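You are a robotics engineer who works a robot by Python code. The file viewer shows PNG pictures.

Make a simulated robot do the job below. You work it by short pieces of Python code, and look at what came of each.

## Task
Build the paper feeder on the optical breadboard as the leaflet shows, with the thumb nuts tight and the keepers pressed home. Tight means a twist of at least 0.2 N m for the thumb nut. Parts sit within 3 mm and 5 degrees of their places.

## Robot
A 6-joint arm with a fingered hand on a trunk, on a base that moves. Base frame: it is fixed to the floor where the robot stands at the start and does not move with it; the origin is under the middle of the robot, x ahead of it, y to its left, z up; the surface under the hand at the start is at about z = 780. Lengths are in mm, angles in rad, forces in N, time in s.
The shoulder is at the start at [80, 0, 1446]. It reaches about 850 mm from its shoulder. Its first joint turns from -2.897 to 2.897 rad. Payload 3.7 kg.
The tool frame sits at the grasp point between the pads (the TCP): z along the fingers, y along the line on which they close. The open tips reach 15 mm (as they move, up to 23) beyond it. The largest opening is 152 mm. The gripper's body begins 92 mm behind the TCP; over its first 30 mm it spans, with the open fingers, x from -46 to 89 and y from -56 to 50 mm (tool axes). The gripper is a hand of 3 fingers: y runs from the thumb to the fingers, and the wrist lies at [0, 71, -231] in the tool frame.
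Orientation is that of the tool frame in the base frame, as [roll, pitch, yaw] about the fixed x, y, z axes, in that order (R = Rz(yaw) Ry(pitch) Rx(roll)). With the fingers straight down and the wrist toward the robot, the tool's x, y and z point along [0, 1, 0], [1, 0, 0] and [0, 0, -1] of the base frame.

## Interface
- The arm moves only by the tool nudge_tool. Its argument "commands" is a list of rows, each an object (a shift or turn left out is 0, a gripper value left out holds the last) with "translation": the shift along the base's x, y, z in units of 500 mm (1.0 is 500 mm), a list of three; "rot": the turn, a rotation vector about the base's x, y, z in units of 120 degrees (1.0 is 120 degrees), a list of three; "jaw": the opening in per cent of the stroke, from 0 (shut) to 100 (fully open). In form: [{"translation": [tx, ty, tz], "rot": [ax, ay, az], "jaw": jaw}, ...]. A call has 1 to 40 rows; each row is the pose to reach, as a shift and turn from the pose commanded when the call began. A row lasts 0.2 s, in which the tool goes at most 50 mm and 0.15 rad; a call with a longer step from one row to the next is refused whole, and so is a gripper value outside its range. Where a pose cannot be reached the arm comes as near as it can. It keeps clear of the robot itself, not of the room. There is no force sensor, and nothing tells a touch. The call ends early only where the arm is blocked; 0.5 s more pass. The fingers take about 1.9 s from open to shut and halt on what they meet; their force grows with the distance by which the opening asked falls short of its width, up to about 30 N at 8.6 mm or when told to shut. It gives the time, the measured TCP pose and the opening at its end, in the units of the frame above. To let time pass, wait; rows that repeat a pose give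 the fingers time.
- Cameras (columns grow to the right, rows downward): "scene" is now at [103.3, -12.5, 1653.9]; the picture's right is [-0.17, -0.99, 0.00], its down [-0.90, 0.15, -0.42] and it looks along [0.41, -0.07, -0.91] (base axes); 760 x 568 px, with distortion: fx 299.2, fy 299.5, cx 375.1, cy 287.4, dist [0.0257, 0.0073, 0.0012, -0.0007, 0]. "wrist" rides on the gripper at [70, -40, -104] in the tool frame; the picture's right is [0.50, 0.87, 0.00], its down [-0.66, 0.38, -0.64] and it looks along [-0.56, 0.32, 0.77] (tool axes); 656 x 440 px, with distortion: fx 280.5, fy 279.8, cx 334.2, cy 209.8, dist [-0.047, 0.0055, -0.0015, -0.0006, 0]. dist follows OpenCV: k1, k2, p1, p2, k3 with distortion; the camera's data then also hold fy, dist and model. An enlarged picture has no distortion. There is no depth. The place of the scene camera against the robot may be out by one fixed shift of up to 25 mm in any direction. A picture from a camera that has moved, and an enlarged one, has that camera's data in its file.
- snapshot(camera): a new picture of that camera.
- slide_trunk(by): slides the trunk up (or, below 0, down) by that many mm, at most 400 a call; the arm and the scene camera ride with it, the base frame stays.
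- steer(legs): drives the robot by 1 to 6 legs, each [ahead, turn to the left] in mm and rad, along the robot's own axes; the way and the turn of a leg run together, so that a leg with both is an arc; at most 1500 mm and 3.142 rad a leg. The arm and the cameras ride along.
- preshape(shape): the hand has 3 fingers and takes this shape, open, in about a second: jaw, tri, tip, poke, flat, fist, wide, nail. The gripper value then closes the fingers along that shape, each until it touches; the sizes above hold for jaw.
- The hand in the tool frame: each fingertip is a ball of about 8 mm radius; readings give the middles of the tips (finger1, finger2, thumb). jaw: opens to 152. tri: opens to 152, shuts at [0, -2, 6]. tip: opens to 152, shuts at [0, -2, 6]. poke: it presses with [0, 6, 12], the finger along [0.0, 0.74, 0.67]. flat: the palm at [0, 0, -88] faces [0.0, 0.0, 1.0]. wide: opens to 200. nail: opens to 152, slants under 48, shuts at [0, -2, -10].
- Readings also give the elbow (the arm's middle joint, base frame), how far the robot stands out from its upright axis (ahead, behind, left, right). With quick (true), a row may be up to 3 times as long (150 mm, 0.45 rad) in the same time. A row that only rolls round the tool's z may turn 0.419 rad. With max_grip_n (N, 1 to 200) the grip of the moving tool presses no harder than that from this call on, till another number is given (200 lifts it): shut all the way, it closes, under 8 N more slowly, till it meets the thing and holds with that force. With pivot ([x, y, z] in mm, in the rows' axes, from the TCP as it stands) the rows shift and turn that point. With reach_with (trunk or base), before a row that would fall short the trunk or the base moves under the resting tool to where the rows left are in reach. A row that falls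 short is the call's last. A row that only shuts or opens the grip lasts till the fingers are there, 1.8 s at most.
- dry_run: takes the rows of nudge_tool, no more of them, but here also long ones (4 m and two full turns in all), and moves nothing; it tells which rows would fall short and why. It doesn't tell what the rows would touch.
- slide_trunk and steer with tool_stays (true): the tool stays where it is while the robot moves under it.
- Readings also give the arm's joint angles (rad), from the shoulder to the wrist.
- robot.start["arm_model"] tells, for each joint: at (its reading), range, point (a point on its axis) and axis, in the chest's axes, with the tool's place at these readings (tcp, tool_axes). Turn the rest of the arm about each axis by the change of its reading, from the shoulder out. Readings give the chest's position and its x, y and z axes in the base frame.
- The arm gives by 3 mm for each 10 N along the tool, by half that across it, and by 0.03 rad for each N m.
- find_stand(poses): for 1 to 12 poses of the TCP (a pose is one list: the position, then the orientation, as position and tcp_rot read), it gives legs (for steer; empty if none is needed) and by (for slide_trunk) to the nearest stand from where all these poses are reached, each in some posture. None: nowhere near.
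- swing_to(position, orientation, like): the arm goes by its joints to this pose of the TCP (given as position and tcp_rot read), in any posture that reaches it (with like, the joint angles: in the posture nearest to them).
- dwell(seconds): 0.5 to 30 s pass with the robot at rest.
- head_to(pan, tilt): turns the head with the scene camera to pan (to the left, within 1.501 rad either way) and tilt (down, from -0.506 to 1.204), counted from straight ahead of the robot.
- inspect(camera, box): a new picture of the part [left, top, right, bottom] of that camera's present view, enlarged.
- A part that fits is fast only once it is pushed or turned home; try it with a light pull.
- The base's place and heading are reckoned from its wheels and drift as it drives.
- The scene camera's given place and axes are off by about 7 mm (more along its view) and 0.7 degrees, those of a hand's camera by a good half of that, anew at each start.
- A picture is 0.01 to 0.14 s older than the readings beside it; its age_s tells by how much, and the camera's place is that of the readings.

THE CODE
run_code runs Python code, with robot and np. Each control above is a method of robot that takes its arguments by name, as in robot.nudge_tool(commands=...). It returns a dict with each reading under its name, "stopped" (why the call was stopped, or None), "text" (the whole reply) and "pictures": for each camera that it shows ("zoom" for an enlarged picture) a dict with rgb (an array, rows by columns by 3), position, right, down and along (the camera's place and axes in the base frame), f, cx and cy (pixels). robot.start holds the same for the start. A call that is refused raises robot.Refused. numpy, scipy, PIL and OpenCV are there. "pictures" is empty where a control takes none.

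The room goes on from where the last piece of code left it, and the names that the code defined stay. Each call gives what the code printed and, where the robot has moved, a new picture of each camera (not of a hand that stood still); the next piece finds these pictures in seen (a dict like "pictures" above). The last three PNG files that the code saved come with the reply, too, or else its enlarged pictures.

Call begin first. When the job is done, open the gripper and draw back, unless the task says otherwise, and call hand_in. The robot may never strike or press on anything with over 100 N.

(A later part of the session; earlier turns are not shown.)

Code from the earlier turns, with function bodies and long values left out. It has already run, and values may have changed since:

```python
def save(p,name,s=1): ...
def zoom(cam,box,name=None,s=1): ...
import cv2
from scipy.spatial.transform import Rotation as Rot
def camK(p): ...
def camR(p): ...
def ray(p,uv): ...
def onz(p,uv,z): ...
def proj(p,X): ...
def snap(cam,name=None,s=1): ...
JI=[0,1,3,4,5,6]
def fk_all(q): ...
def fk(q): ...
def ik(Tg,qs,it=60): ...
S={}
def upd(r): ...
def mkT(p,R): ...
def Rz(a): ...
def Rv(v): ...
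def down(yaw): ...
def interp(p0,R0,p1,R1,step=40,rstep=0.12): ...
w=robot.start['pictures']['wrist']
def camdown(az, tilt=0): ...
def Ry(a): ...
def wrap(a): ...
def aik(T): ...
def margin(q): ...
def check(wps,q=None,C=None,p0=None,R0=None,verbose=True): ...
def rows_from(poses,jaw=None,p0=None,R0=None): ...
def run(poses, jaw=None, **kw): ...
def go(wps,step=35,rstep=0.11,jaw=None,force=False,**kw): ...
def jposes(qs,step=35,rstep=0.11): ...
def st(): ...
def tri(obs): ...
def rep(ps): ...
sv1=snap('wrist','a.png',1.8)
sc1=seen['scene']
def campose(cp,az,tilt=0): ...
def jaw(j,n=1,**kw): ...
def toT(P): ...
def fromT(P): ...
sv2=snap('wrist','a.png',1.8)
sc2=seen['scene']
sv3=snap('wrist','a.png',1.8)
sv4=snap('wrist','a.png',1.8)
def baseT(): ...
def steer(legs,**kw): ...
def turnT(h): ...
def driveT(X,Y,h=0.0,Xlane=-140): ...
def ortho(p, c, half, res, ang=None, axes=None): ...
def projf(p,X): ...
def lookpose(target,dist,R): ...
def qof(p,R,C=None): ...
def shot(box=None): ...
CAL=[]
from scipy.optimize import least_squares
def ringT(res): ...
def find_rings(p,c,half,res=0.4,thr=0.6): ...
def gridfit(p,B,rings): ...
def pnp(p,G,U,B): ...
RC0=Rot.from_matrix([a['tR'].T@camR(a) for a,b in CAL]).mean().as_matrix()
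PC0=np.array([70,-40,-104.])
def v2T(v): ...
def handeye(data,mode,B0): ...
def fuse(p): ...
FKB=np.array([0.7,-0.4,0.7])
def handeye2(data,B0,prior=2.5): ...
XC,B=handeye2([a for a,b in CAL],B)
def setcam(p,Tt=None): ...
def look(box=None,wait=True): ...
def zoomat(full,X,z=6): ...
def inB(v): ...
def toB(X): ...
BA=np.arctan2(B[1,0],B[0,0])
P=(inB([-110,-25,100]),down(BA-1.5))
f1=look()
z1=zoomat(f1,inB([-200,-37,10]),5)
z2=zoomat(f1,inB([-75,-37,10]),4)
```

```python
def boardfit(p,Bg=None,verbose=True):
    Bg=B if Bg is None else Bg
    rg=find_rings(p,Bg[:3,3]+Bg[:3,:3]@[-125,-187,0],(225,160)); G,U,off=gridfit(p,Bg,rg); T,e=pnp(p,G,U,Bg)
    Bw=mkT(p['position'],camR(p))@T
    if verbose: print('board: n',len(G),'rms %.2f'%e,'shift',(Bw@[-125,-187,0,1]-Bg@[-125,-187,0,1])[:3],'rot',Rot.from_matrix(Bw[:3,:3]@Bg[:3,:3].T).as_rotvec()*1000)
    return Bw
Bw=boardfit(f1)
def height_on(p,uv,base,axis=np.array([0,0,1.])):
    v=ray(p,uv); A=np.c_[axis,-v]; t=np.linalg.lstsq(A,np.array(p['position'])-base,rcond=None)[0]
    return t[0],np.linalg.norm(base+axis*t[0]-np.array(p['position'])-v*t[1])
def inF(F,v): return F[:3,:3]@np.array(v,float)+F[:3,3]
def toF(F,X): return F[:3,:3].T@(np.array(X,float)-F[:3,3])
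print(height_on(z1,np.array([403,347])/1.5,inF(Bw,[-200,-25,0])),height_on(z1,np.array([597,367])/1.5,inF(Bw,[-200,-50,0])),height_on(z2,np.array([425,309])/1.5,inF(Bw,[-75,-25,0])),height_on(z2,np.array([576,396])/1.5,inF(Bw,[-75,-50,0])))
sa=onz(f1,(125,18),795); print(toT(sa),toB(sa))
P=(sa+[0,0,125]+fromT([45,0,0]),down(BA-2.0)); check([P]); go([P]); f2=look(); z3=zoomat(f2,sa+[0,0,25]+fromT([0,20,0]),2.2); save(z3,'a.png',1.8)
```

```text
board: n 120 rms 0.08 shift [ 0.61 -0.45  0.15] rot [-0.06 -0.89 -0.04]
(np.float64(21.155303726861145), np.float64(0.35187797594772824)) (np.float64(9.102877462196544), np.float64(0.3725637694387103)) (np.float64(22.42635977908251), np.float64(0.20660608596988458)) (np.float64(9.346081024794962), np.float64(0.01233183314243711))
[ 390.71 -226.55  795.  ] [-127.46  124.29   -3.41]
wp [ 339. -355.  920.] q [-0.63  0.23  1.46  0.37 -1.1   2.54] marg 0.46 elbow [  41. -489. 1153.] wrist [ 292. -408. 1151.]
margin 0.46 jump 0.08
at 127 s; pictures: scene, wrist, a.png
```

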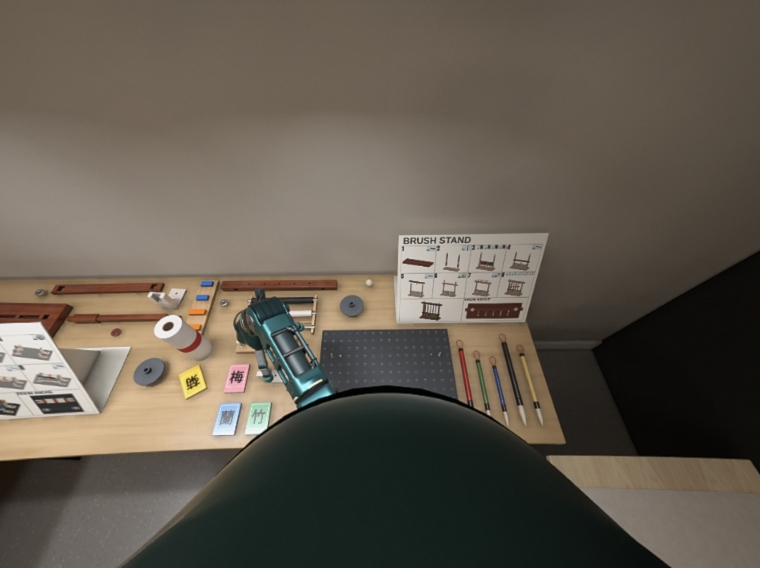

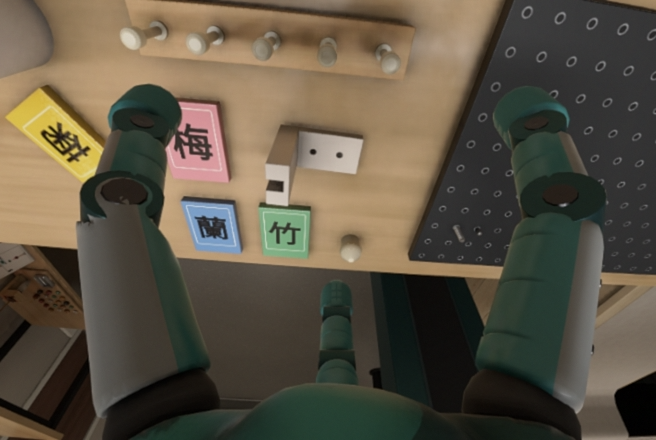

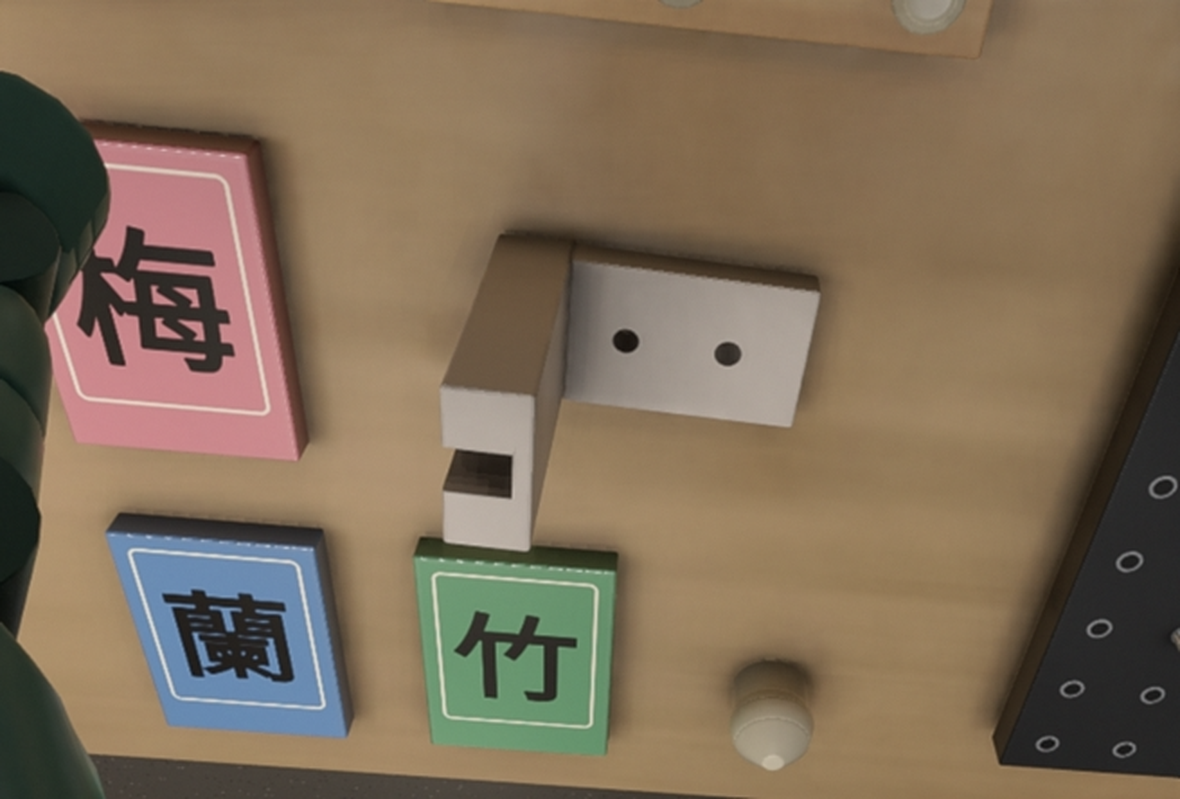

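```python
P=(sa+[0,0,125]+fromT([-10,-60,0]),down(BA-2.7)); check([P]); go([P]); f3=look(); z4=zoomat(f3,sa+[0,0,25]+fromT([0,20,0]),2.2); save(z4,'a.png',1.8)
```

```text
wp [ 268. -394.  920.] q [-0.74 -0.02  1.79 -0.2  -1.1   3.45] marg -0.45 elbow [ -42. -512. 1134.] wrist [ 198. -404. 1151.]
margin -0.45 jump 0.07
wp [ 268. -394.  920.] q [-0.74 -0.02  1.79 -0.2  -1.1   3.45] marg -0.45 elbow [ -42. -512. 1134.] wrist [ 198. -404. 1151.]
margin -0.45 jump 0.07
Traceback (most recent call last):
  File "code35", line 1, in <module>
    P=(sa+[0,0,125]+fromT([-10,-60,0]),down(BA-2.7)); check([P]); go([P]); f3=look(); z4=zoomat(f3,sa+[0,0,25]+fromT([0,20,0]),2.2); save(z4,'a.png',1.8)
                                                                  ~~^^^^^
  File "code10", line 23, in go
    check(wps); raise Exception('path infeasible')
                ^^^^^^^^^^^^^^^^^^^^^^^^^^^^^^^^^^
Exception: path infeasible
at 127 s; pictures: none, as the robot has not moved
```

```python
P=(sa+[0,0,125]+fromT([-5,-70,0]),down(BA-2.2)); check([P]); go([P]); f3=look(); z4=zoomat(f3,sa+[0,0,25]+fromT([0,20,0]),2.2); save(z4,'a.png',1.8)
```

```text
wp [ 270. -405.  920.] q [-0.58 -0.02  1.79  0.27 -1.12  2.73] marg 0.27 elbow [ -41. -517. 1134.] wrist [ 213. -447. 1151.]
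margin 0.27 jump 0.06
at 128 s; pictures: scene, wrist, a.png
```

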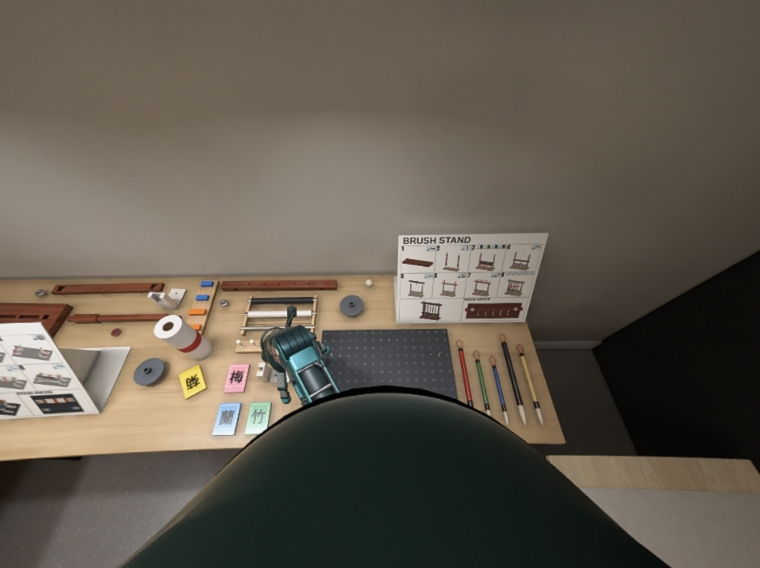

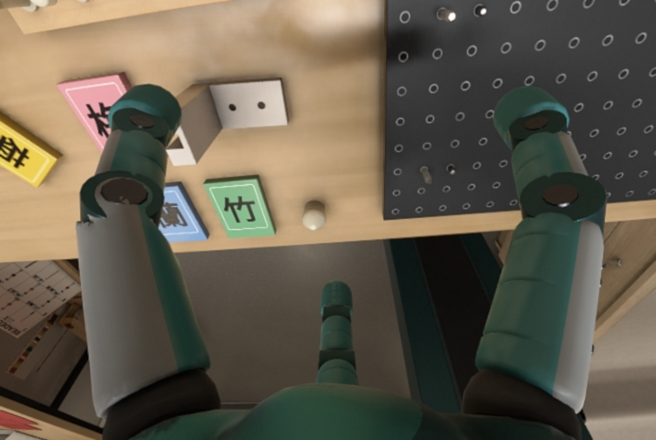

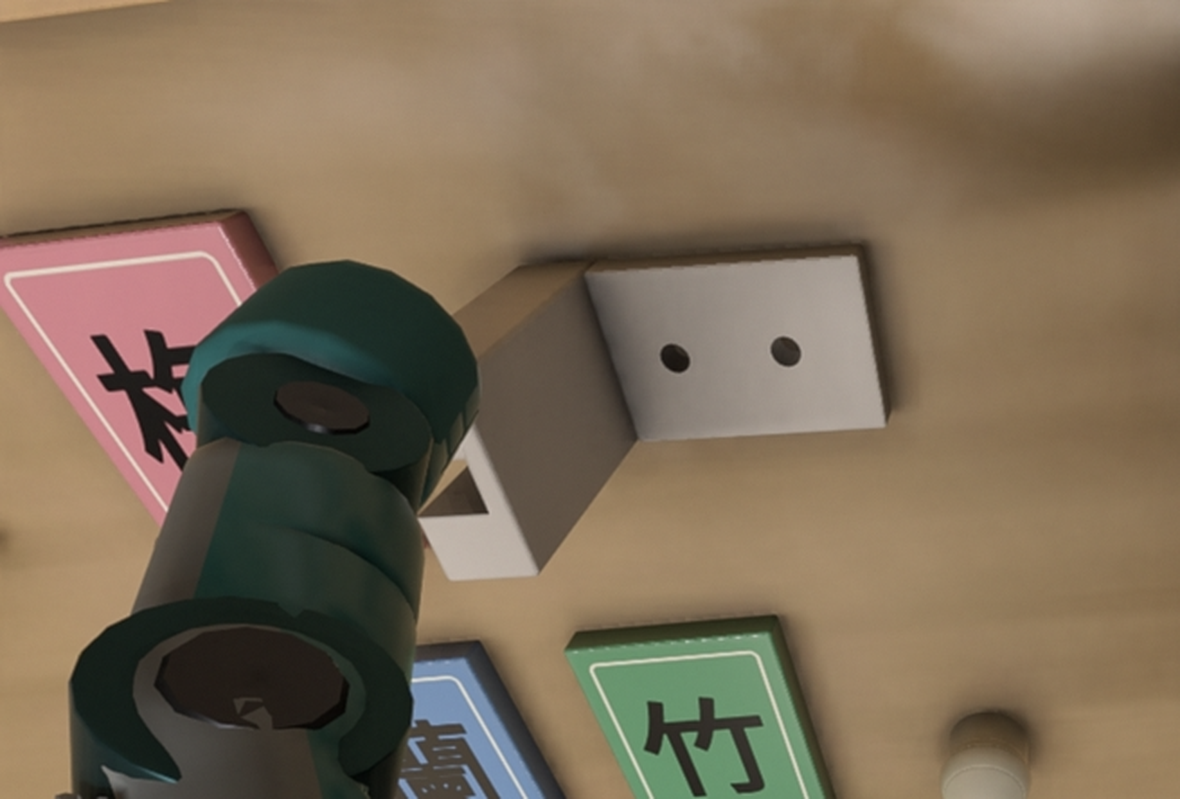

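```python
def anchor(ps,full):
    # shifts the pictures' camera pose so that the board seen in 'full' lies at B
    Bw=boardfit(full); D=B@np.linalg.inv(Bw); Tt=D@full['Tt']
    for p in ps+[full]: p['Tt']=Tt; setcam(p)
anchor([z3],f2); anchor([z4],f3)
def brpts(d):
    W,t,e,a,b,H,sw,sb=d; h=W/2
    return dict(stud=(0,0,t),pin=(0,25,t),fPt=(h,-e,t),fMt=(-h,-e,t),fPb=(h,-e,0),fMb=(-h,-e,0),aPt=(h,a,t),aMt=(-h,a,t),bPb=(h,b,0),bMb=(-h,b,0),
      bPH=(h,b,H),aPH=(h,a,H),aMH=(-h,a,H),bMH=(-h,b,H),sPb=(sw/2,b,H),sPa=(sw/2,sb,H),sMa=(-sw/2,sb,H),sMb=(-sw/2,b,H))
def fitbr(obs,d0,pose0,free=None):
    d0=np.array(d0,float); free=list(range(8)) if free is None else free
    def un(x):
        d=d0.copy(); d[free]=x[4:]; return mkT(x[:3],Rz(x[3])),d
    def res(x):
        F,d=un(x); pts=brpts(d); out=[]
        for p,s,o in obs:
            for k,uv in o.items(): out+=list(projf(p,inF(F,pts[k]))[0]*s+(s-1)/2-np.array(uv))
        return np.array(out)
    r=least_squares(res,np.r_[pose0,d0[free]],loss='soft_l1'); F,d=un(r.x); print('pose',r.x[:4],'dims',d,'rms',np.sqrt((r.fun**2).mean()).round(2)); return F,d
o3=dict(stud=(728,354),pin=(625,341),fPt=(820,291),fMt=(792,427),fPb=(818,277),aPt=(573,261),aMt=(564,398),bPb=(500,235),bPH=(441,386),aPH=(534,394),aMH=(529,550),bMH=(444,543),sPb=(442,446),sPa=(513,455),sMa=(511,497),sMb=(443,490))
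o4=dict(stud=(786,351),pin=(675,358),fPt=(857,254),fMt=(886,427),fPb=(863,244),aPt=(585,273),aMt=(638,440),bPb=(517,267),aMH=(538,574),bMH=(449,580),sMa=(488,514),sMb=(419,517))
FsA,dS=fitbr([(z3,1.8,o3),(z4,1.8,o4)],[36,8,20,38,54,70,10,42],np.r_[sa[:2],785,BA])
print('board z',B[2,3])
```

```text
board: n 59 rms 0.07 shift [-0.56 -0.22 -0.6 ] rot [ 0.08 -1.23 -0.31]
board: n 50 rms 0.05 shift [ 0.3   0.37 -0.99] rot [-0.68  0.16  0.55]
pose [ 293.78 -348.99  781.76   -0.34] dims [37.3   8.57 19.34 39.45 57.03 69.58 10.61 43.63] rms 1.13
board z 798.4849622683543
at 128 s; pictures: none, as the robot has not moved
```

```python
for p in (f1,f2,f3):
    p['Tt']=fuse(p); setcam(p); rg=find_rings(p,inB([-125,-187,0]),(225,160)); G,U,off=gridfit(p,B,rg); p['T'],e=pnp(p,G,U,B)
def recal(p):
    p=dict(p); Tt=mkT(p['position'],camR(p))@np.linalg.inv(mkT(PC0,RC0)); p['Tt']=Tt; return setcam(p)
v1,v2,v3,v4=[recal(p) for p in (sv1,sv2,sv3,sv4)]
data=[a for a,b in CAL]+[f1,f2,f3]
def res(x):
    X=mkT(PC0+x[:3],Rv(x[3:6])@RC0); Bw=mkT(B[:3,3]+x[6:9],Rv(x[9:12])@B[:3,:3]); out=[]
    for p in data:
        T=p['T'].copy(); T[:3,3]*=1+x[12]
        Tt=p['Tt']; Tv=Bw@np.linalg.inv(T)@np.linalg.inv(X)
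        out+=list(Tv[:3,3]-Tt[:3,3])+list(Rot.from_matrix(Tv[:3,:3]@Tt[:3,:3].T).as_rotvec()*500)
    return np.array(out)
s_=least_squares(res,np.zeros(13)); print(s_.x[:3],s_.x[6:9],s_.x[12]*100,s_.fun.std(),np.sqrt(np.diag(np.linalg.inv(s_.jac.T@s_.jac)))[[0,1,2,8,12]]*s_.fun.std()*[1,1,1,1,100])
cs=[onz(v3,uv,798.5) for uv in [(279,303),(395,139),(508,212),(403,392)]]; print([toT(c).round() for c in cs])
d=cs[0]-cs[1]; B0=mkT(cs[0],Rz(np.arctan2(d[1],d[0])-np.pi/2)); B0[:3,3]=inF(B0,[-12.5,-12.5,0]); B0=boardfit(v3,B0); print(toT(B0[:3,3]),Rot.from_matrix(B0[:3,:3]).as_rotvec()*1000)
print('now',toT(B[:3,3]),BA)
for uv in [(279,303),(395,139),(508,212),(403,392)]: print(toF(B0,onz(v3,uv,B0[2,3])))
```

```text
[ 2.6  -3.77 -2.61] [0.04 0.05 0.13] -0.026945334963235434 0.308121210320323 [0.22 0.23 0.57 0.58 0.08]
[array([ 523., -369.,  798.]), array([ 524., -766.,  798.]), array([ 254., -767.,  798.]), array([ 252., -371.,  798.])]
board: n 155 rms 0.11 shift [ 4.11 -0.46  1.43] rot [-1.23  2.31  4.42]
[ 513.93 -379.88  799.35] [  -1.6     2.09 -321.92]
now [ 521.63 -347.19  798.48] -0.29974698201590405
[ 9.26 10.85  0.04]
[   7.5  -386.03   -0.71]
[-261.53 -384.71   -1.19]
[-261.78   10.15   -0.46]
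at 128 s; pictures: none, as the robot has not moved
```

```python
ZT=782.0; ZB=798.5
def flat(F): 
    G=mkT(F[:3,3].copy(),Rz(np.arctan2(F[1,0],F[0,0]))); G[2,3]=0; return G
W0=flat(B0); WB=flat(B)
def toW(X): return toF(WB,X)
def inW(v): return inF(WB,v)
def angW(): return np.arctan2(WB[1,0],WB[0,0])
# scene camera correction (head at pan 0, tilt 1.0)
zs=robot.inspect(camera='scene',box=[310,300,460,412])['pictures']['zoom']
rg=find_rings(zs,inB([-125,-187,0]),(225,160),thr=0.5); G,U,off=gridfit(zs,B,rg); print(len(rg),len(G),off)
T,e=pnp(zs,G,U,B); Tc=B@np.linalg.inv(T); Tn=mkT(zs['position'],camR(zs)); XS=np.linalg.inv(Tn)@Tc; print(e,XS[:3,3],Rot.from_matrix(XS[:3,:3]).as_rotvec()*1000)
uv=projf(zs,inB([0,0,0])); print(uv, U[np.argmin(np.linalg.norm(G,axis=1))]); save(zs,'a.png')
```

```text
106 90 [-12.44  -8.9 ]
0.06273414281361656 [ -3.53 -14.36  23.03] [-9.33 -6.22 -1.29]
[[ 67.82 194.99]] [ 76.89 209.3 ]
at 128 s; pictures: a.png
```

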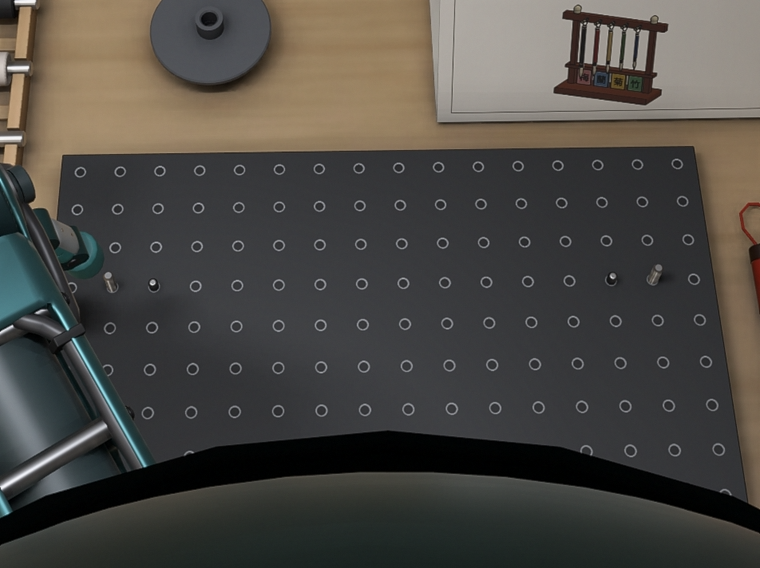

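```python
G[:,0]-=25
T,e=pnp(zs,G,U,B); Tc=B@np.linalg.inv(T); XS=np.linalg.inv(Tn)@Tc; print(e,XS[:3,3],Rot.from_matrix(XS[:3,:3]).as_rotvec()*1000)
def fixs(p):
    p=dict(p); T=mkT(p['position'],camR(p))@XS; p['position']=T[:3,3].copy(); p['right'],p['down'],p['along']=T[:3,0].copy(),T[:3,1].copy(),T[:3,2].copy(); return p
def orthoW(p,F,z=ZT,res=1.5):
    c=inF(F,[-40,270,z]); return ortho(p,c,(1060,330),res,ang=np.arctan2(F[1,0],F[0,0]))
s2=fixs(sc2); s4=fixs(seen['scene'])
im1,P1,_=orthoW(s2,W0); im2,_,_=orthoW(s4,WB); im3,_,_=orthoW(v1,W0)
save(np.vstack([im1,im2,im3]),'a.png')
```

```text
0.06273414281361907 [-3.11  6.68  9.54] [-9.33 -6.22 -1.29]
at 128 s; pictures: a.png
```

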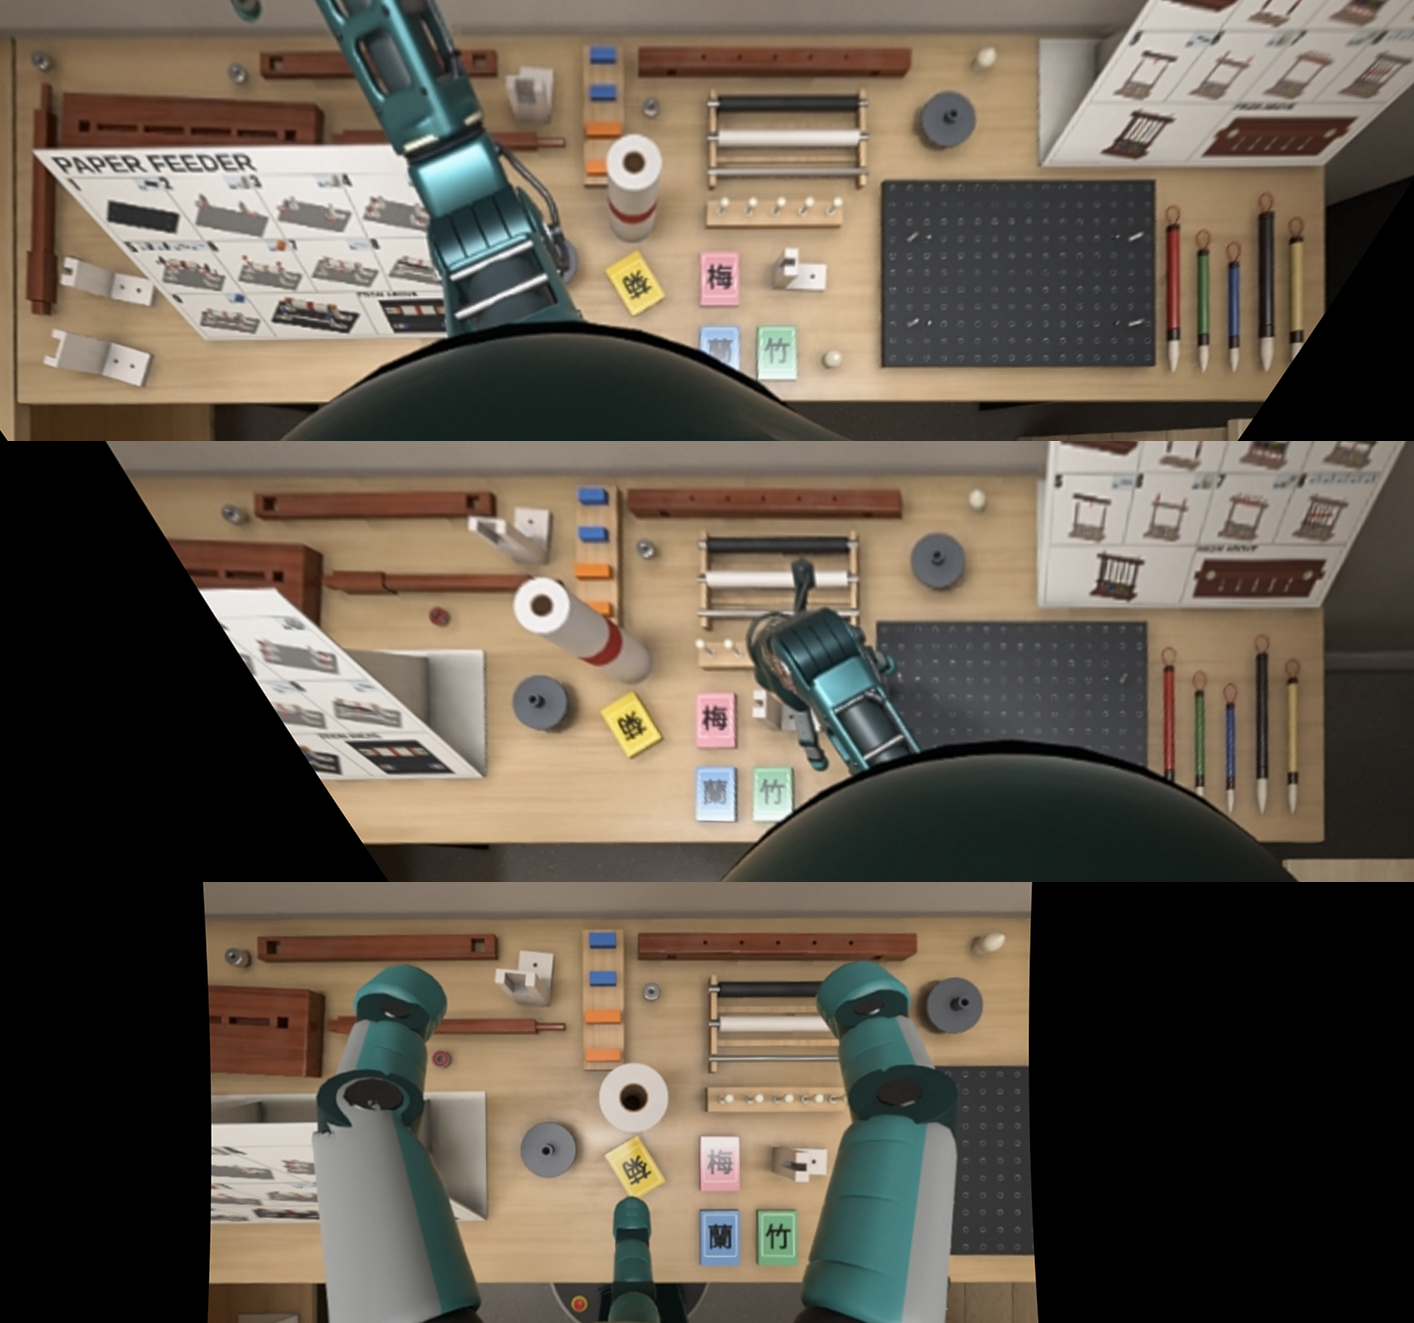

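```python
sift=cv2.SIFT_create(contrastThreshold=0.012)
def feats(p,F,z=790):
    im,P,uv=orthoW(p,F,z,1.5); g=cv2.cvtColor(im,cv2.COLOR_RGB2GRAY)
    hsv=cv2.cvtColor(im,cv2.COLOR_RGB2HSV); teal=((hsv[...,0]>70)&(hsv[...,0]<100)&(hsv[...,1]>60))|(im.sum(2)==0)
    m=(cv2.dilate(teal.astype(np.uint8),np.ones((9,9)))==0).astype(np.uint8)
    k,d=sift.detectAndCompute(g,m); xy=np.array([[290-1.5*a.pt[1],1330-1.5*a.pt[0]] for a in k])
    ok=(xy[:,0]>-320)&(xy[:,0]<240); return xy[ok],d[ok]
REF=[feats(p,F) for p,F in [(s2,W0),(fixs(sc1),W0),(s4,WB),(v1,W0),(v2,W0),(v3,W0),(v4,W0)]]
def reloc(pics=None,apply=True,gate=90):
    global WB,B,BA
    if pics is None: pics=[fixs(robot.snapshot(camera='scene')['pictures']['scene']),look()]
    A=[];Bq=[]
    for p in pics:
        xy,d=feats(p,WB)
        for rxy,rd in REF:
            D=np.linalg.norm(xy[:,None]-rxy[None],axis=2); E=np.sqrt(np.maximum((d**2).sum(1)[:,None]+(rd**2).sum(1)[None]-2*d@rd.T,0)); E[D>gate]=1e4
            o=np.argsort(E,1)[:,:2]; i=np.arange(len(xy)); ok=(E[i,o[:,0]]<0.75*E[i,o[:,1]])&(E[i,o[:,0]]<280)
            A+=list(xy[ok]); Bq+=list(rxy[o[ok,0]])
    A=np.array(A);Bq=np.array(Bq); rng=np.random.default_rng(0); best=None
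    def rigid(a,b):
        ca,cb=a.mean(0),b.mean(0); H=(b-cb).T@(a-ca); t=np.arctan2(H[0,1]-H[1,0],H[0,0]+H[1,1]); R=Rz(t)[:2,:2]; return t,ca-R@cb
    for it in range(1500):
        i=rng.choice(len(A),2,replace=False)
        if np.linalg.norm(A[i[0]]-A[i[1]])<150: continue
        t,o=rigid(A[i],Bq[i]); ok=np.linalg.norm(Bq@Rz(t)[:2,:2].T+o-A,axis=1)<6
        if best is None or ok.sum()>best.sum(): best=ok
    for it in range(3):
        t,o=rigid(A[best],Bq[best]); best=np.linalg.norm(Bq@Rz(t)[:2,:2].T+o-A,axis=1)<6
    c=Bq[best].mean(0); print('reloc: %d of %d, turn %.4f, shift'%(best.sum(),len(A),t),Rz(t)[:2,:2]@c+o-c,'at',c.round(),'spread',Bq[best].std(0).round())
    if apply and best.sum()>=15:
        WB=WB@mkT([o[0],o[1],0],Rz(t)); B=WB.copy(); B[2,3]=ZB; BA=angW()
reloc(apply=False); reloc([fixs(robot.start['pictures']['scene'])],apply=False)
print('cam in scene',projf(s4,S['p']+S['R']@XC[:3,3]))
pt=dict(f=280.5,fy=279.8,cx=334.2,cy=209.8,dist=w['dist'],position=XC[:3,3],right=XC[:3,0],down=XC[:3,1],along=XC[:3,2])
def fingerpt(uv,az,off):
    n=np.array([-np.sin(az),np.cos(az),0]); v=ray(pt,uv); o=pt['position']; X=o+v*(off-o@n)/(v@n); return np.array([X@[np.cos(az),np.sin(az),0],X[2]]).round(1)
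for nm,a,b in [('open mid',(559,195),(123,192)),('open dist',(533,122),(141,121)),('w26 mid',(478,202),(196,197)),('w26 dist',(412,165),(276,174)),('nail26 mid',(518,196),(151,191)),('nail26 dist',(424,168),(243,166))]:
    print(nm,fingerpt(a,np.radians(30),-10),fingerpt(b,np.radians(-90),10))
print(projf(pt,np.array([[18,10.4,6],[-18,10.4,6],[0,-21,6],[72.6,42,6],[-72.6,42,6],[0,-84,6]])))
```

```text
reloc: 1728 of 2319, turn -0.0001, shift [0.02 0.28] at [-22.  64.] spread [147. 466.]
reloc: 1055 of 2242, turn -0.0236, shift [  1.11 -30.71] at [-49. 492.] spread [130. 624.]
cam in scene [[292.03 315.25]]
open mid [ 69.8 -51.4] [ 69.2 -50.5]
open dist [ 80.5 -18. ] [ 80.6 -19. ]
w26 mid [ 52.4 -43.4] [ 53.7 -42.4]
w26 dist [ 39.2 -11.9] [ 33.4 -14.3]
nail26 mid [ 62.  -46.7] [ 64.2 -46.6]
nail26 dist [ 42.7 -17. ] [ 45.7 -18.5]
[[374.68 177.76]
 [336.44 225.15]
 [298.91 177.22]
 [512.7  115.32]
 [335.68 291.01]
 [161.57 113.17]]
at 129 s; pictures: scene, wrist
```

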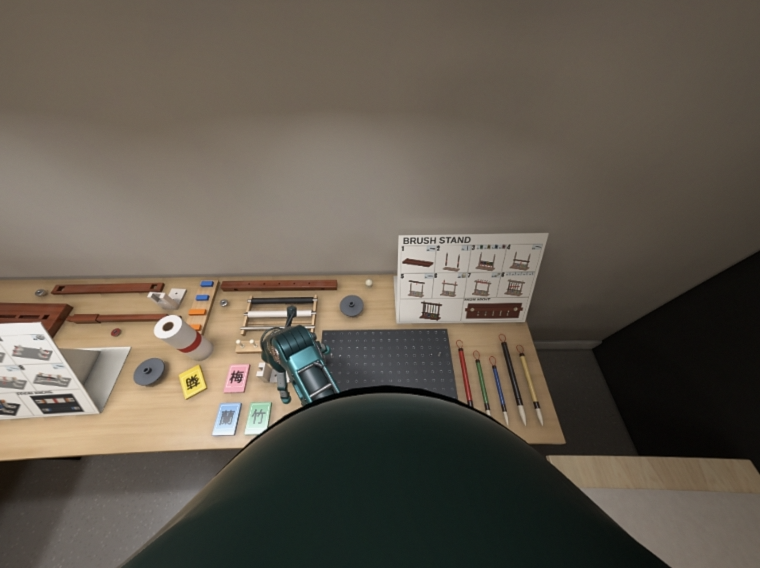

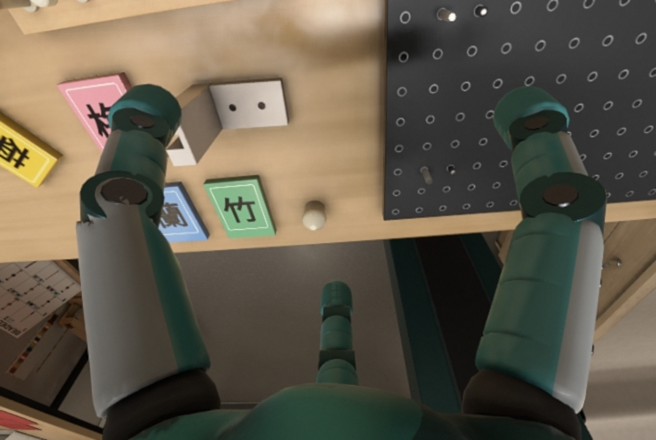

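```python
OB={}
def box(n,x0,x1,y0,y1,z1,z0=ZT-5): OB[n]=('b',mkT([(x0+x1)/2,(y0+y1)/2,(z0+z1)/2],np.eye(3)),np.abs([x1-x0,y1-y0,z1-z0])/2)
def cyl(n,x,y,r,z1,z0=ZT-5): OB[n]=('c',np.array([x,y,(z0+z1)/2]),r,(z1-z0)/2)
def panel(n,xb,xt,y0,y1,zt=1063):
    L=np.hypot(xt-xb,zt-ZT); a=np.arctan2(xt-xb,zt-ZT); OB[n]=('b',mkT([(xb+xt)/2,(y0+y1)/2,(ZT+zt)/2],Ry(a)),np.array([3,abs(y1-y0)/2,L/2]))
box('table',-311,238,-656,1304,ZT,ZT-35); box('wall',240,600,-2500,2500,2500,0); box('desk2',-1800,238,1306,2000,ZT+3,ZT-35)
box('board',-262.5,12.5,-387.5,12.5,ZB)
panel('leaf1',-216,-66,595,1025); box('leaf1s',-150,-35,660,965,960); panel('leaf2',42,192,-656,-230); box('leaf2s',110,230,-600,-290,960)
cyl('roll',-33,380,34,968); box('bar1',172,216,-45,375,812); box('bar2',172,214,585,945,800); box('post1',58,88,483,835,808); box('plate',5,150,847,1235,812); box('post2',-182,163,1247,1288,808)
box('krack',11,218,394,454,812); box('rrack',8,155,25,272,830); box('pegs',-52,-14,65,270,835); cyl('fin1',203,-147,15,822); cyl('fin2',-247,82,15,822)
cyl('fl1',-112,508,40,820); cyl('fl2',108,-92,40,820); box('brushes',-268,0,-628,-418,802); box('cards',-290,-90,135,420,793)
box('tallA',105,190,500,560,872); box('shortA',-148,-108,88,168,853); box('shortB',-165,-120,1095,1180,853); box('tallB',-280,-220,1105,1190,872)
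def sdf(o,P):
    if o[0]=='b':
        q=np.abs((P-o[1][:3,3])@o[1][:3,:3])-o[2]; return np.linalg.norm(np.maximum(q,0),axis=1)+np.minimum(q.max(1),0)
    d=P-o[1]; q=np.c_[np.hypot(d[:,0],d[:,1])-o[2],np.abs(d[:,2])-o[3]]; return np.linalg.norm(np.maximum(q,0),axis=1)+np.minimum(q.max(1),0)
def handsph(wd,nail=False):
    t=(wd-26)/126; ch=np.array([[8+wd/2,6],[36+44.5*t,-13-5.5*t],[53+17*t,-43-8*t],[36,-90]])
    if nail and wd<50: ch=np.array([[8+wd/2,-10.5],[31+wd/2,-18],[56+wd/4,-47],[36,-90]])
    out=[];nm=[]
    for az,n in [(30,'f1'),(150,'f2'),(-90,'th')]:
        c,s_=np.cos(np.radians(az)),np.sin(np.radians(az))
        for i,(ra,rb) in enumerate([(8,10.5),(10.5,12),(12,14)]):
            for u in [0,1/3,2/3]:
                r,z=ch[i]+(ch[i+1]-ch[i])*u; out.append([r*c,r*s_,z,ra+(rb-ra)*u]); nm.append(n+str(i))
    out+=[[0,0,-112,52],[0,5,-145,48],[0,26,-177,48],[0,71,-231,54],[76,-44,-110,17],[55,-32,-125,14]]; nm+=['palm','palm','wrist','wrist','cam','cam']
    return np.array(out),nm
def clearance(poses,wd=None,held=None,skip=(),C=None,q=None,nail=False,show=40,quiet=False):
    wd=S['w'] if wd is None else wd; C=S['C'] if C is None else C; q=S['q'].copy() if q is None else q
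    H,nm=handsph(wd,nail); 
    if held is not None: H=np.vstack([H,held]); nm=nm+['held']*len(held)
    nm=nm+['fore']*6+['upper']*6; Ci=np.linalg.inv(C); Wi=np.linalg.inv(WB); res={}
    for k,(p,R) in enumerate(poses):
        so=aik(Ci@mkT(p,R))
        if so: q=so[0]
        _,pts,_=fk_all(q); A=pts@C[:3,:3].T+C[:3,3]; u=np.linspace(0,1,6)[:,None]
        P=np.vstack([H[:,:3]@R.T+p,A[2]+(A[4]-A[2])*u,A[1]+(A[2]-A[1])*u]); rr=np.r_[H[:,3],np.linspace(72,55,6),np.full(6,68)]
        P=P@Wi[:3,:3].T+Wi[:3,3]
        for n,o in OB.items():
            if n in skip: continue
            d=sdf(o,P)-rr; i=d.argmin()
            if n not in res or d[i]<res[n][0]: res[n]=(d[i],nm[i],k)
    if not quiet: print('clear:',', '.join('%s %.0f(%s@%d)'%(n,*v) for n,v in sorted(res.items(),key=lambda a:a[1][0]) if v[0]<show))
    return min(v[0] for v in res.values())
def dense(wps,p0=None,R0=None,step=15,rstep=0.08):
    poses=[];p0=S['p'] if p0 is None else p0;R0=S['R'] if R0 is None else R0
    for p,R in wps: p=np.array(p,float); poses+=interp(p0,R0,p,R,step,rstep); p0,R0=p,R
    return poses
def sgo(wps,minc=8,skip=(),wd=None,nail=False,**kw):
    c=clearance(dense(wps),wd=wd,held=S.get('held'),skip=skip,nail=nail)
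    if c<minc: raise Exception('too close')
    return go(wps,**kw)
def sjgo(qs,minc=15,skip=(),step=35,**kw):
    c=clearance(jposes(qs,15,0.08),held=S.get('held'),skip=skip)
    if c<minc: raise Exception('too close')
    return run(jposes(qs,step),**kw)
def baseW():
    b=S['base']; P=toW([S['C'][0,3],S['C'][1,3],0]); return np.array([P[0],P[1],wrap(b[2]-angW())])
def chestW(x,y,h,z=1476): return WB@mkT([x,y,z],Rz(h))
def downW(yaw): return down(angW()+yaw)
print(baseW())
for uv in [(244,73),(275,75),(272,118),(240,115)]: print(toW(inF(WB,toF(W0,onz(v1,uv,ZT+8)))).round())
for x,y,h,z in [(-400,130,0,1400),(-350,130,0,1400),(-300,150,0,1450),(-300,200,0.3,1450),(-330,200,0,1400)]:
    C=chestW(x,y,h,z)
    for zz in (860,980):
        P=(inW([125,535,zz]),downW(np.pi)); q=qof(*P,C); print((x,y,h,z),zz,None if q is None else (q[JI],round(margin(q),2)))
        if q is not None: clearance([P],60,C=C)
```

```text
[-501.29 -158.26   -0.01]
[181. 549. 790.]
[178. 494. 790.]
[102. 498. 790.]
[107. 554. 790.]
(-400, 130, 0, 1400) 860 None
(-400, 130, 0, 1400) 980 (array([-0.82,  0.89,  0.81, -0.53, -1.23, -2.26]), np.float64(0.75))
clear: 
(-350, 130, 0, 1400) 860 (array([-0.9 ,  0.84,  0.44, -0.68, -0.92, -1.92]), np.float64(0.4))
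clear: tallA -26(th0@0)
(-350, 130, 0, 1400) 980 (array([-0.9 ,  0.75,  1.1 , -0.54, -1.39, -2.27]), np.float64(0.62))
clear: 
(-300, 150, 0, 1450) 860 (array([-0.95,  0.63,  0.66, -0.69, -0.97, -1.88]), np.float64(0.62))
clear: tallA -26(th0@0)
(-300, 150, 0, 1450) 980 (array([-0.95,  0.56,  1.27, -0.56, -1.4 , -2.21]), np.float64(0.61))
clear: 
(-300, 200, 0.3, 1450) 860 (array([-0.54,  0.38,  1.11, -0.58, -1.06, -2.12]), np.float64(0.88))
clear: tallA -26(th0@0)
(-300, 200, 0.3, 1450) 980 (array([-0.54,  0.39,  1.56, -0.5 , -1.45, -2.37]), np.float64(0.55))
clear: 
(-330, 200, 0, 1400) 860 (array([-0.83,  0.48,  1.13, -0.55, -1.16, -2.2 ]), np.float64(0.8))
clear: tallA -26(th0@0)
(-330, 200, 0, 1400) 980 (array([-0.83,  0.53,  1.51, -0.5 , -1.53, -2.42]), np.float64(0.48))
clear:
at 129 s; pictures: none, as the robot has not moved
```

```python
def qtravel(sgn,r=380,z=1090,yaw=2.1,tilt=0.25):
    R=Ry(-tilt)@down(sgn*yaw); return aik(mkT([r,0,z-1476],R))[0]
for sg in (1,-1): q=qtravel(sg); print(q[JI],margin(q))
def drive_clear(C0,C1,n=12,**kw):
    a0=np.arctan2(C0[1,0],C0[0,0]); da=wrap(np.arctan2(C1[1,0],C1[0,0])-a0); Tl=np.linalg.inv(S['C'])@mkT(S['p'],S['R']); m=1e9
    for t in np.linspace(0,1,n):
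        C=mkT(C0[:3,3]+(C1[:3,3]-C0[:3,3])*t,Rz(a0+da*t)); T=C@Tl
        m=min(m,clearance([(T[:3,3],T[:3,:3])],C=C,held=S.get('held'),quiet=True,**kw))
    return m
def leg(d,a,minc=25):
    C1=S['C']@mkT([d,0,0],Rz(a)); m=drive_clear(S['C'],C1)
    if m<minc: raise Exception('drive too close %.0f'%m)
    r=steer([[d,a]])
    if r['stopped']: raise Exception('bump')
def turnW(h):
    d=wrap(h-baseW()[2])
    if abs(d)>0.012: leg(0,d)
LANE=-630
def backoff():
    b=baseW()
    if b[0]>LANE+20: leg((LANE-b[0])/np.cos(b[2]),0)
def driveW(x,y,h=0.0,mid=None):
    backoff()
    if mid is not None: mid()
    b=baseW(); d=np.array([LANE-b[0],y-(x-LANE)*np.tan(h)-b[1]])
    if abs(d[1])>25:
        turnW(np.arctan2(d[1],d[0])); leg(np.linalg.norm(d),0)
    turnW(h); reloc(); b=baseW()
    hh=np.arctan2(y-b[1],x-b[0])
    if x-b[0]>100 and abs(hh-h)<0.2: turnW(hh)
    b=baseW()
    if abs(x-b[0])>8: leg((x-b[0])/np.cos(b[2]),0); reloc()
    print('base W',baseW())
sgo([(S['p']+[0,0,90],S['R'])]); backoff(); st()
qm=np.array([0,0.1,0,2.1,0,-1.35,0])
ps=jposes([qm,qtravel(1)]); clearance(ps,show=200); print([ (toW(p).round()) for p,R in ps[::4]])
```

```text
[-0.28 -0.06  2.46 -0.78 -1.85 -2.18] 0.10084604723085633
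[ 0.29 -0.05  2.46  0.78 -1.85  2.18] 0.10101642103980879
clear: 
p [ 148.  -367.9 1012.1] z [-0. -0. -1.] yawY -2.491 w 151.7 q [-0.57  0.04  2.08  0.25 -1.46  2.81] base [-265.   -457.2    -0.31] chest z 1475 t 131.8
clear: shortA 152(th0@1), fin2 181(th0@0), board 190(f20@3), pegs 197(th0@5)
[array([-245.,   41., 1012.]), array([-178.,  -14., 1030.]), array([-119.,  -63., 1063.]), array([ -73., -103., 1104.]), array([ -42., -132., 1144.]), array([ -24., -152., 1175.]), array([ -22., -155., 1187.]), array([ -44., -126., 1173.]), array([ -75., -109., 1151.]), array([-113., -107., 1126.]), array([-158., -118., 1104.]), array([-208., -140., 1091.])]
at 132 s; pictures: scene, wrist
```

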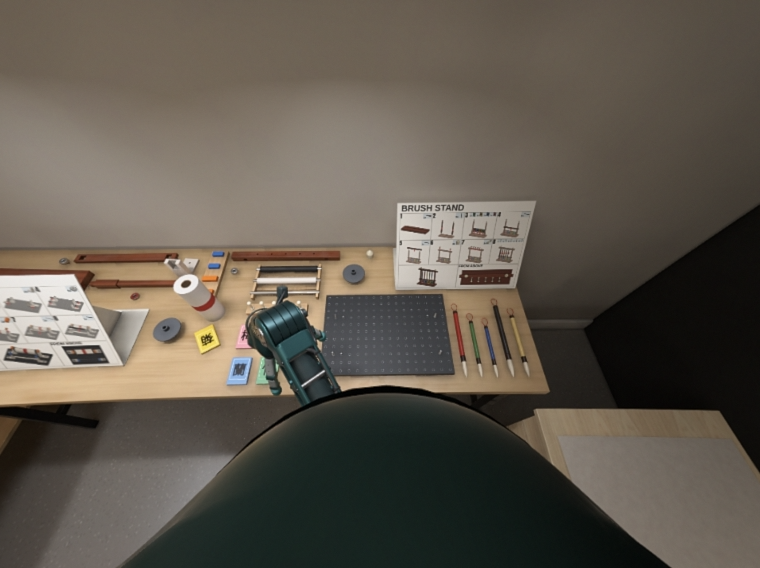

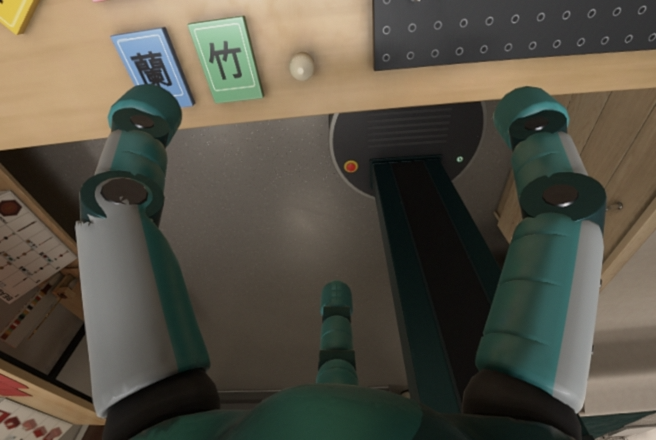

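```python
f=look()
for z in (200,250,300): print(z,[toF(S['C'],onz(f,uv,z))[:2].round() for uv in [(332,135),(483,125),(371,159),(441,156)]])
sjgo([qm,qtravel(1)]); st()
driveW(-350,200,0.15); st()
```

```text
200 [array([ 20., 251.]), array([  19., -272.]), array([-86., 115.]), array([ -94., -145.])]
250 [array([ 43., 249.]), array([  42., -246.]), array([-57., 120.]), array([ -64., -125.])]
300 [array([ 67., 246.]), array([  65., -220.]), array([-28., 125.]), array([ -35., -106.])]
clear: 
p [  99.5 -574.7 1087.3] z [ 0.24 -0.07 -0.97] yawY 1.772 w 151.7 q [-0.29 -0.06  2.46 -0.78 -1.84 -2.16] base [-265.   -457.3    -0.31] chest z 1476 t 142.7
reloc: 650 of 2539, turn 0.0122, shift [ 6.   -4.53] at [-57. 181.] spread [147. 528.]
reloc: 563 of 2315, turn 0.0012, shift [-12.66  -0.24] at [ 13. 212.] spread [152. 621.]
base W [-353.35  199.12    0.16]
p [ 472.5 -256.4 1086.9] z [ 0.25 -0.04 -0.97] yawY 1.951 w 151.7 q [-0.29 -0.06  2.45 -0.78 -1.84 -2.16] base [  95.   -207.2    -0.13] chest z 1476 t 157.5
at 157 s; pictures: scene, wrist
```

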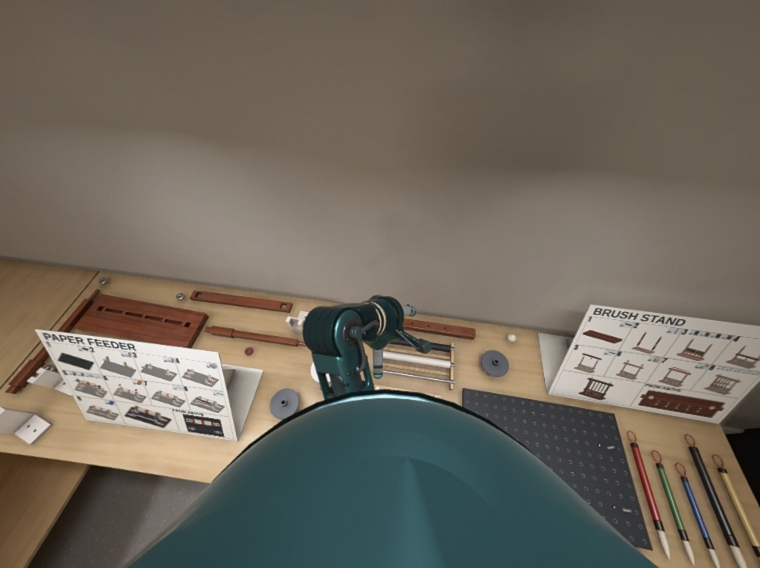

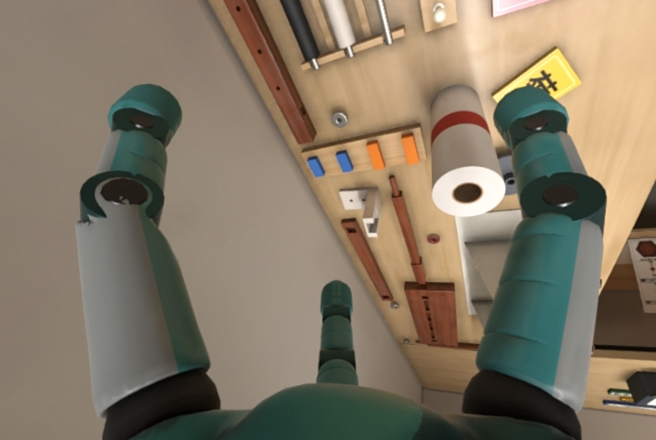

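```python
jaw(70)
P1=(inW([90,470,1040]),downW(2.9)); P2=(inW([100,490,930]),downW(2.9)); check([P1,P2]); sgo([P1,P2]); f1=look(); z1=zoomat(f1,inW([140,528,820]),2.2); save(z1,'a.png',1.8)
P3=(inW([110,550,930]),downW(3.25)); check([P3]); sgo([P3]); f2=look(); z2=zoomat(f2,inW([140,528,820]),2.2); save(z2,'b.png',1.8)
```

```text
wp [ 596.  -74. 1040.] q [-0.59  0.38  1.7  -0.57 -1.64 -2.32] marg 0.15 elbow [ 315. -148. 1172.] wrist [ 535.  -39. 1271.]
wp [611. -58. 930.] q [-0.61  0.39  1.27 -0.6  -1.29 -2.07] marg 0.41 elbow [ 316. -144. 1174.] wrist [ 550.  -22. 1161.]
margin 0.15 jump 0.07
clear: 
wp [638.  -3. 930.] q [-0.65  0.5   1.08 -0.49 -1.06 -2.31] marg 0.69 elbow [ 341. -121. 1193.] wrist [ 568.    9. 1161.]
margin 0.69 jump 0.04
clear:
at 164 s; pictures: scene, wrist, a.png, b.png
```

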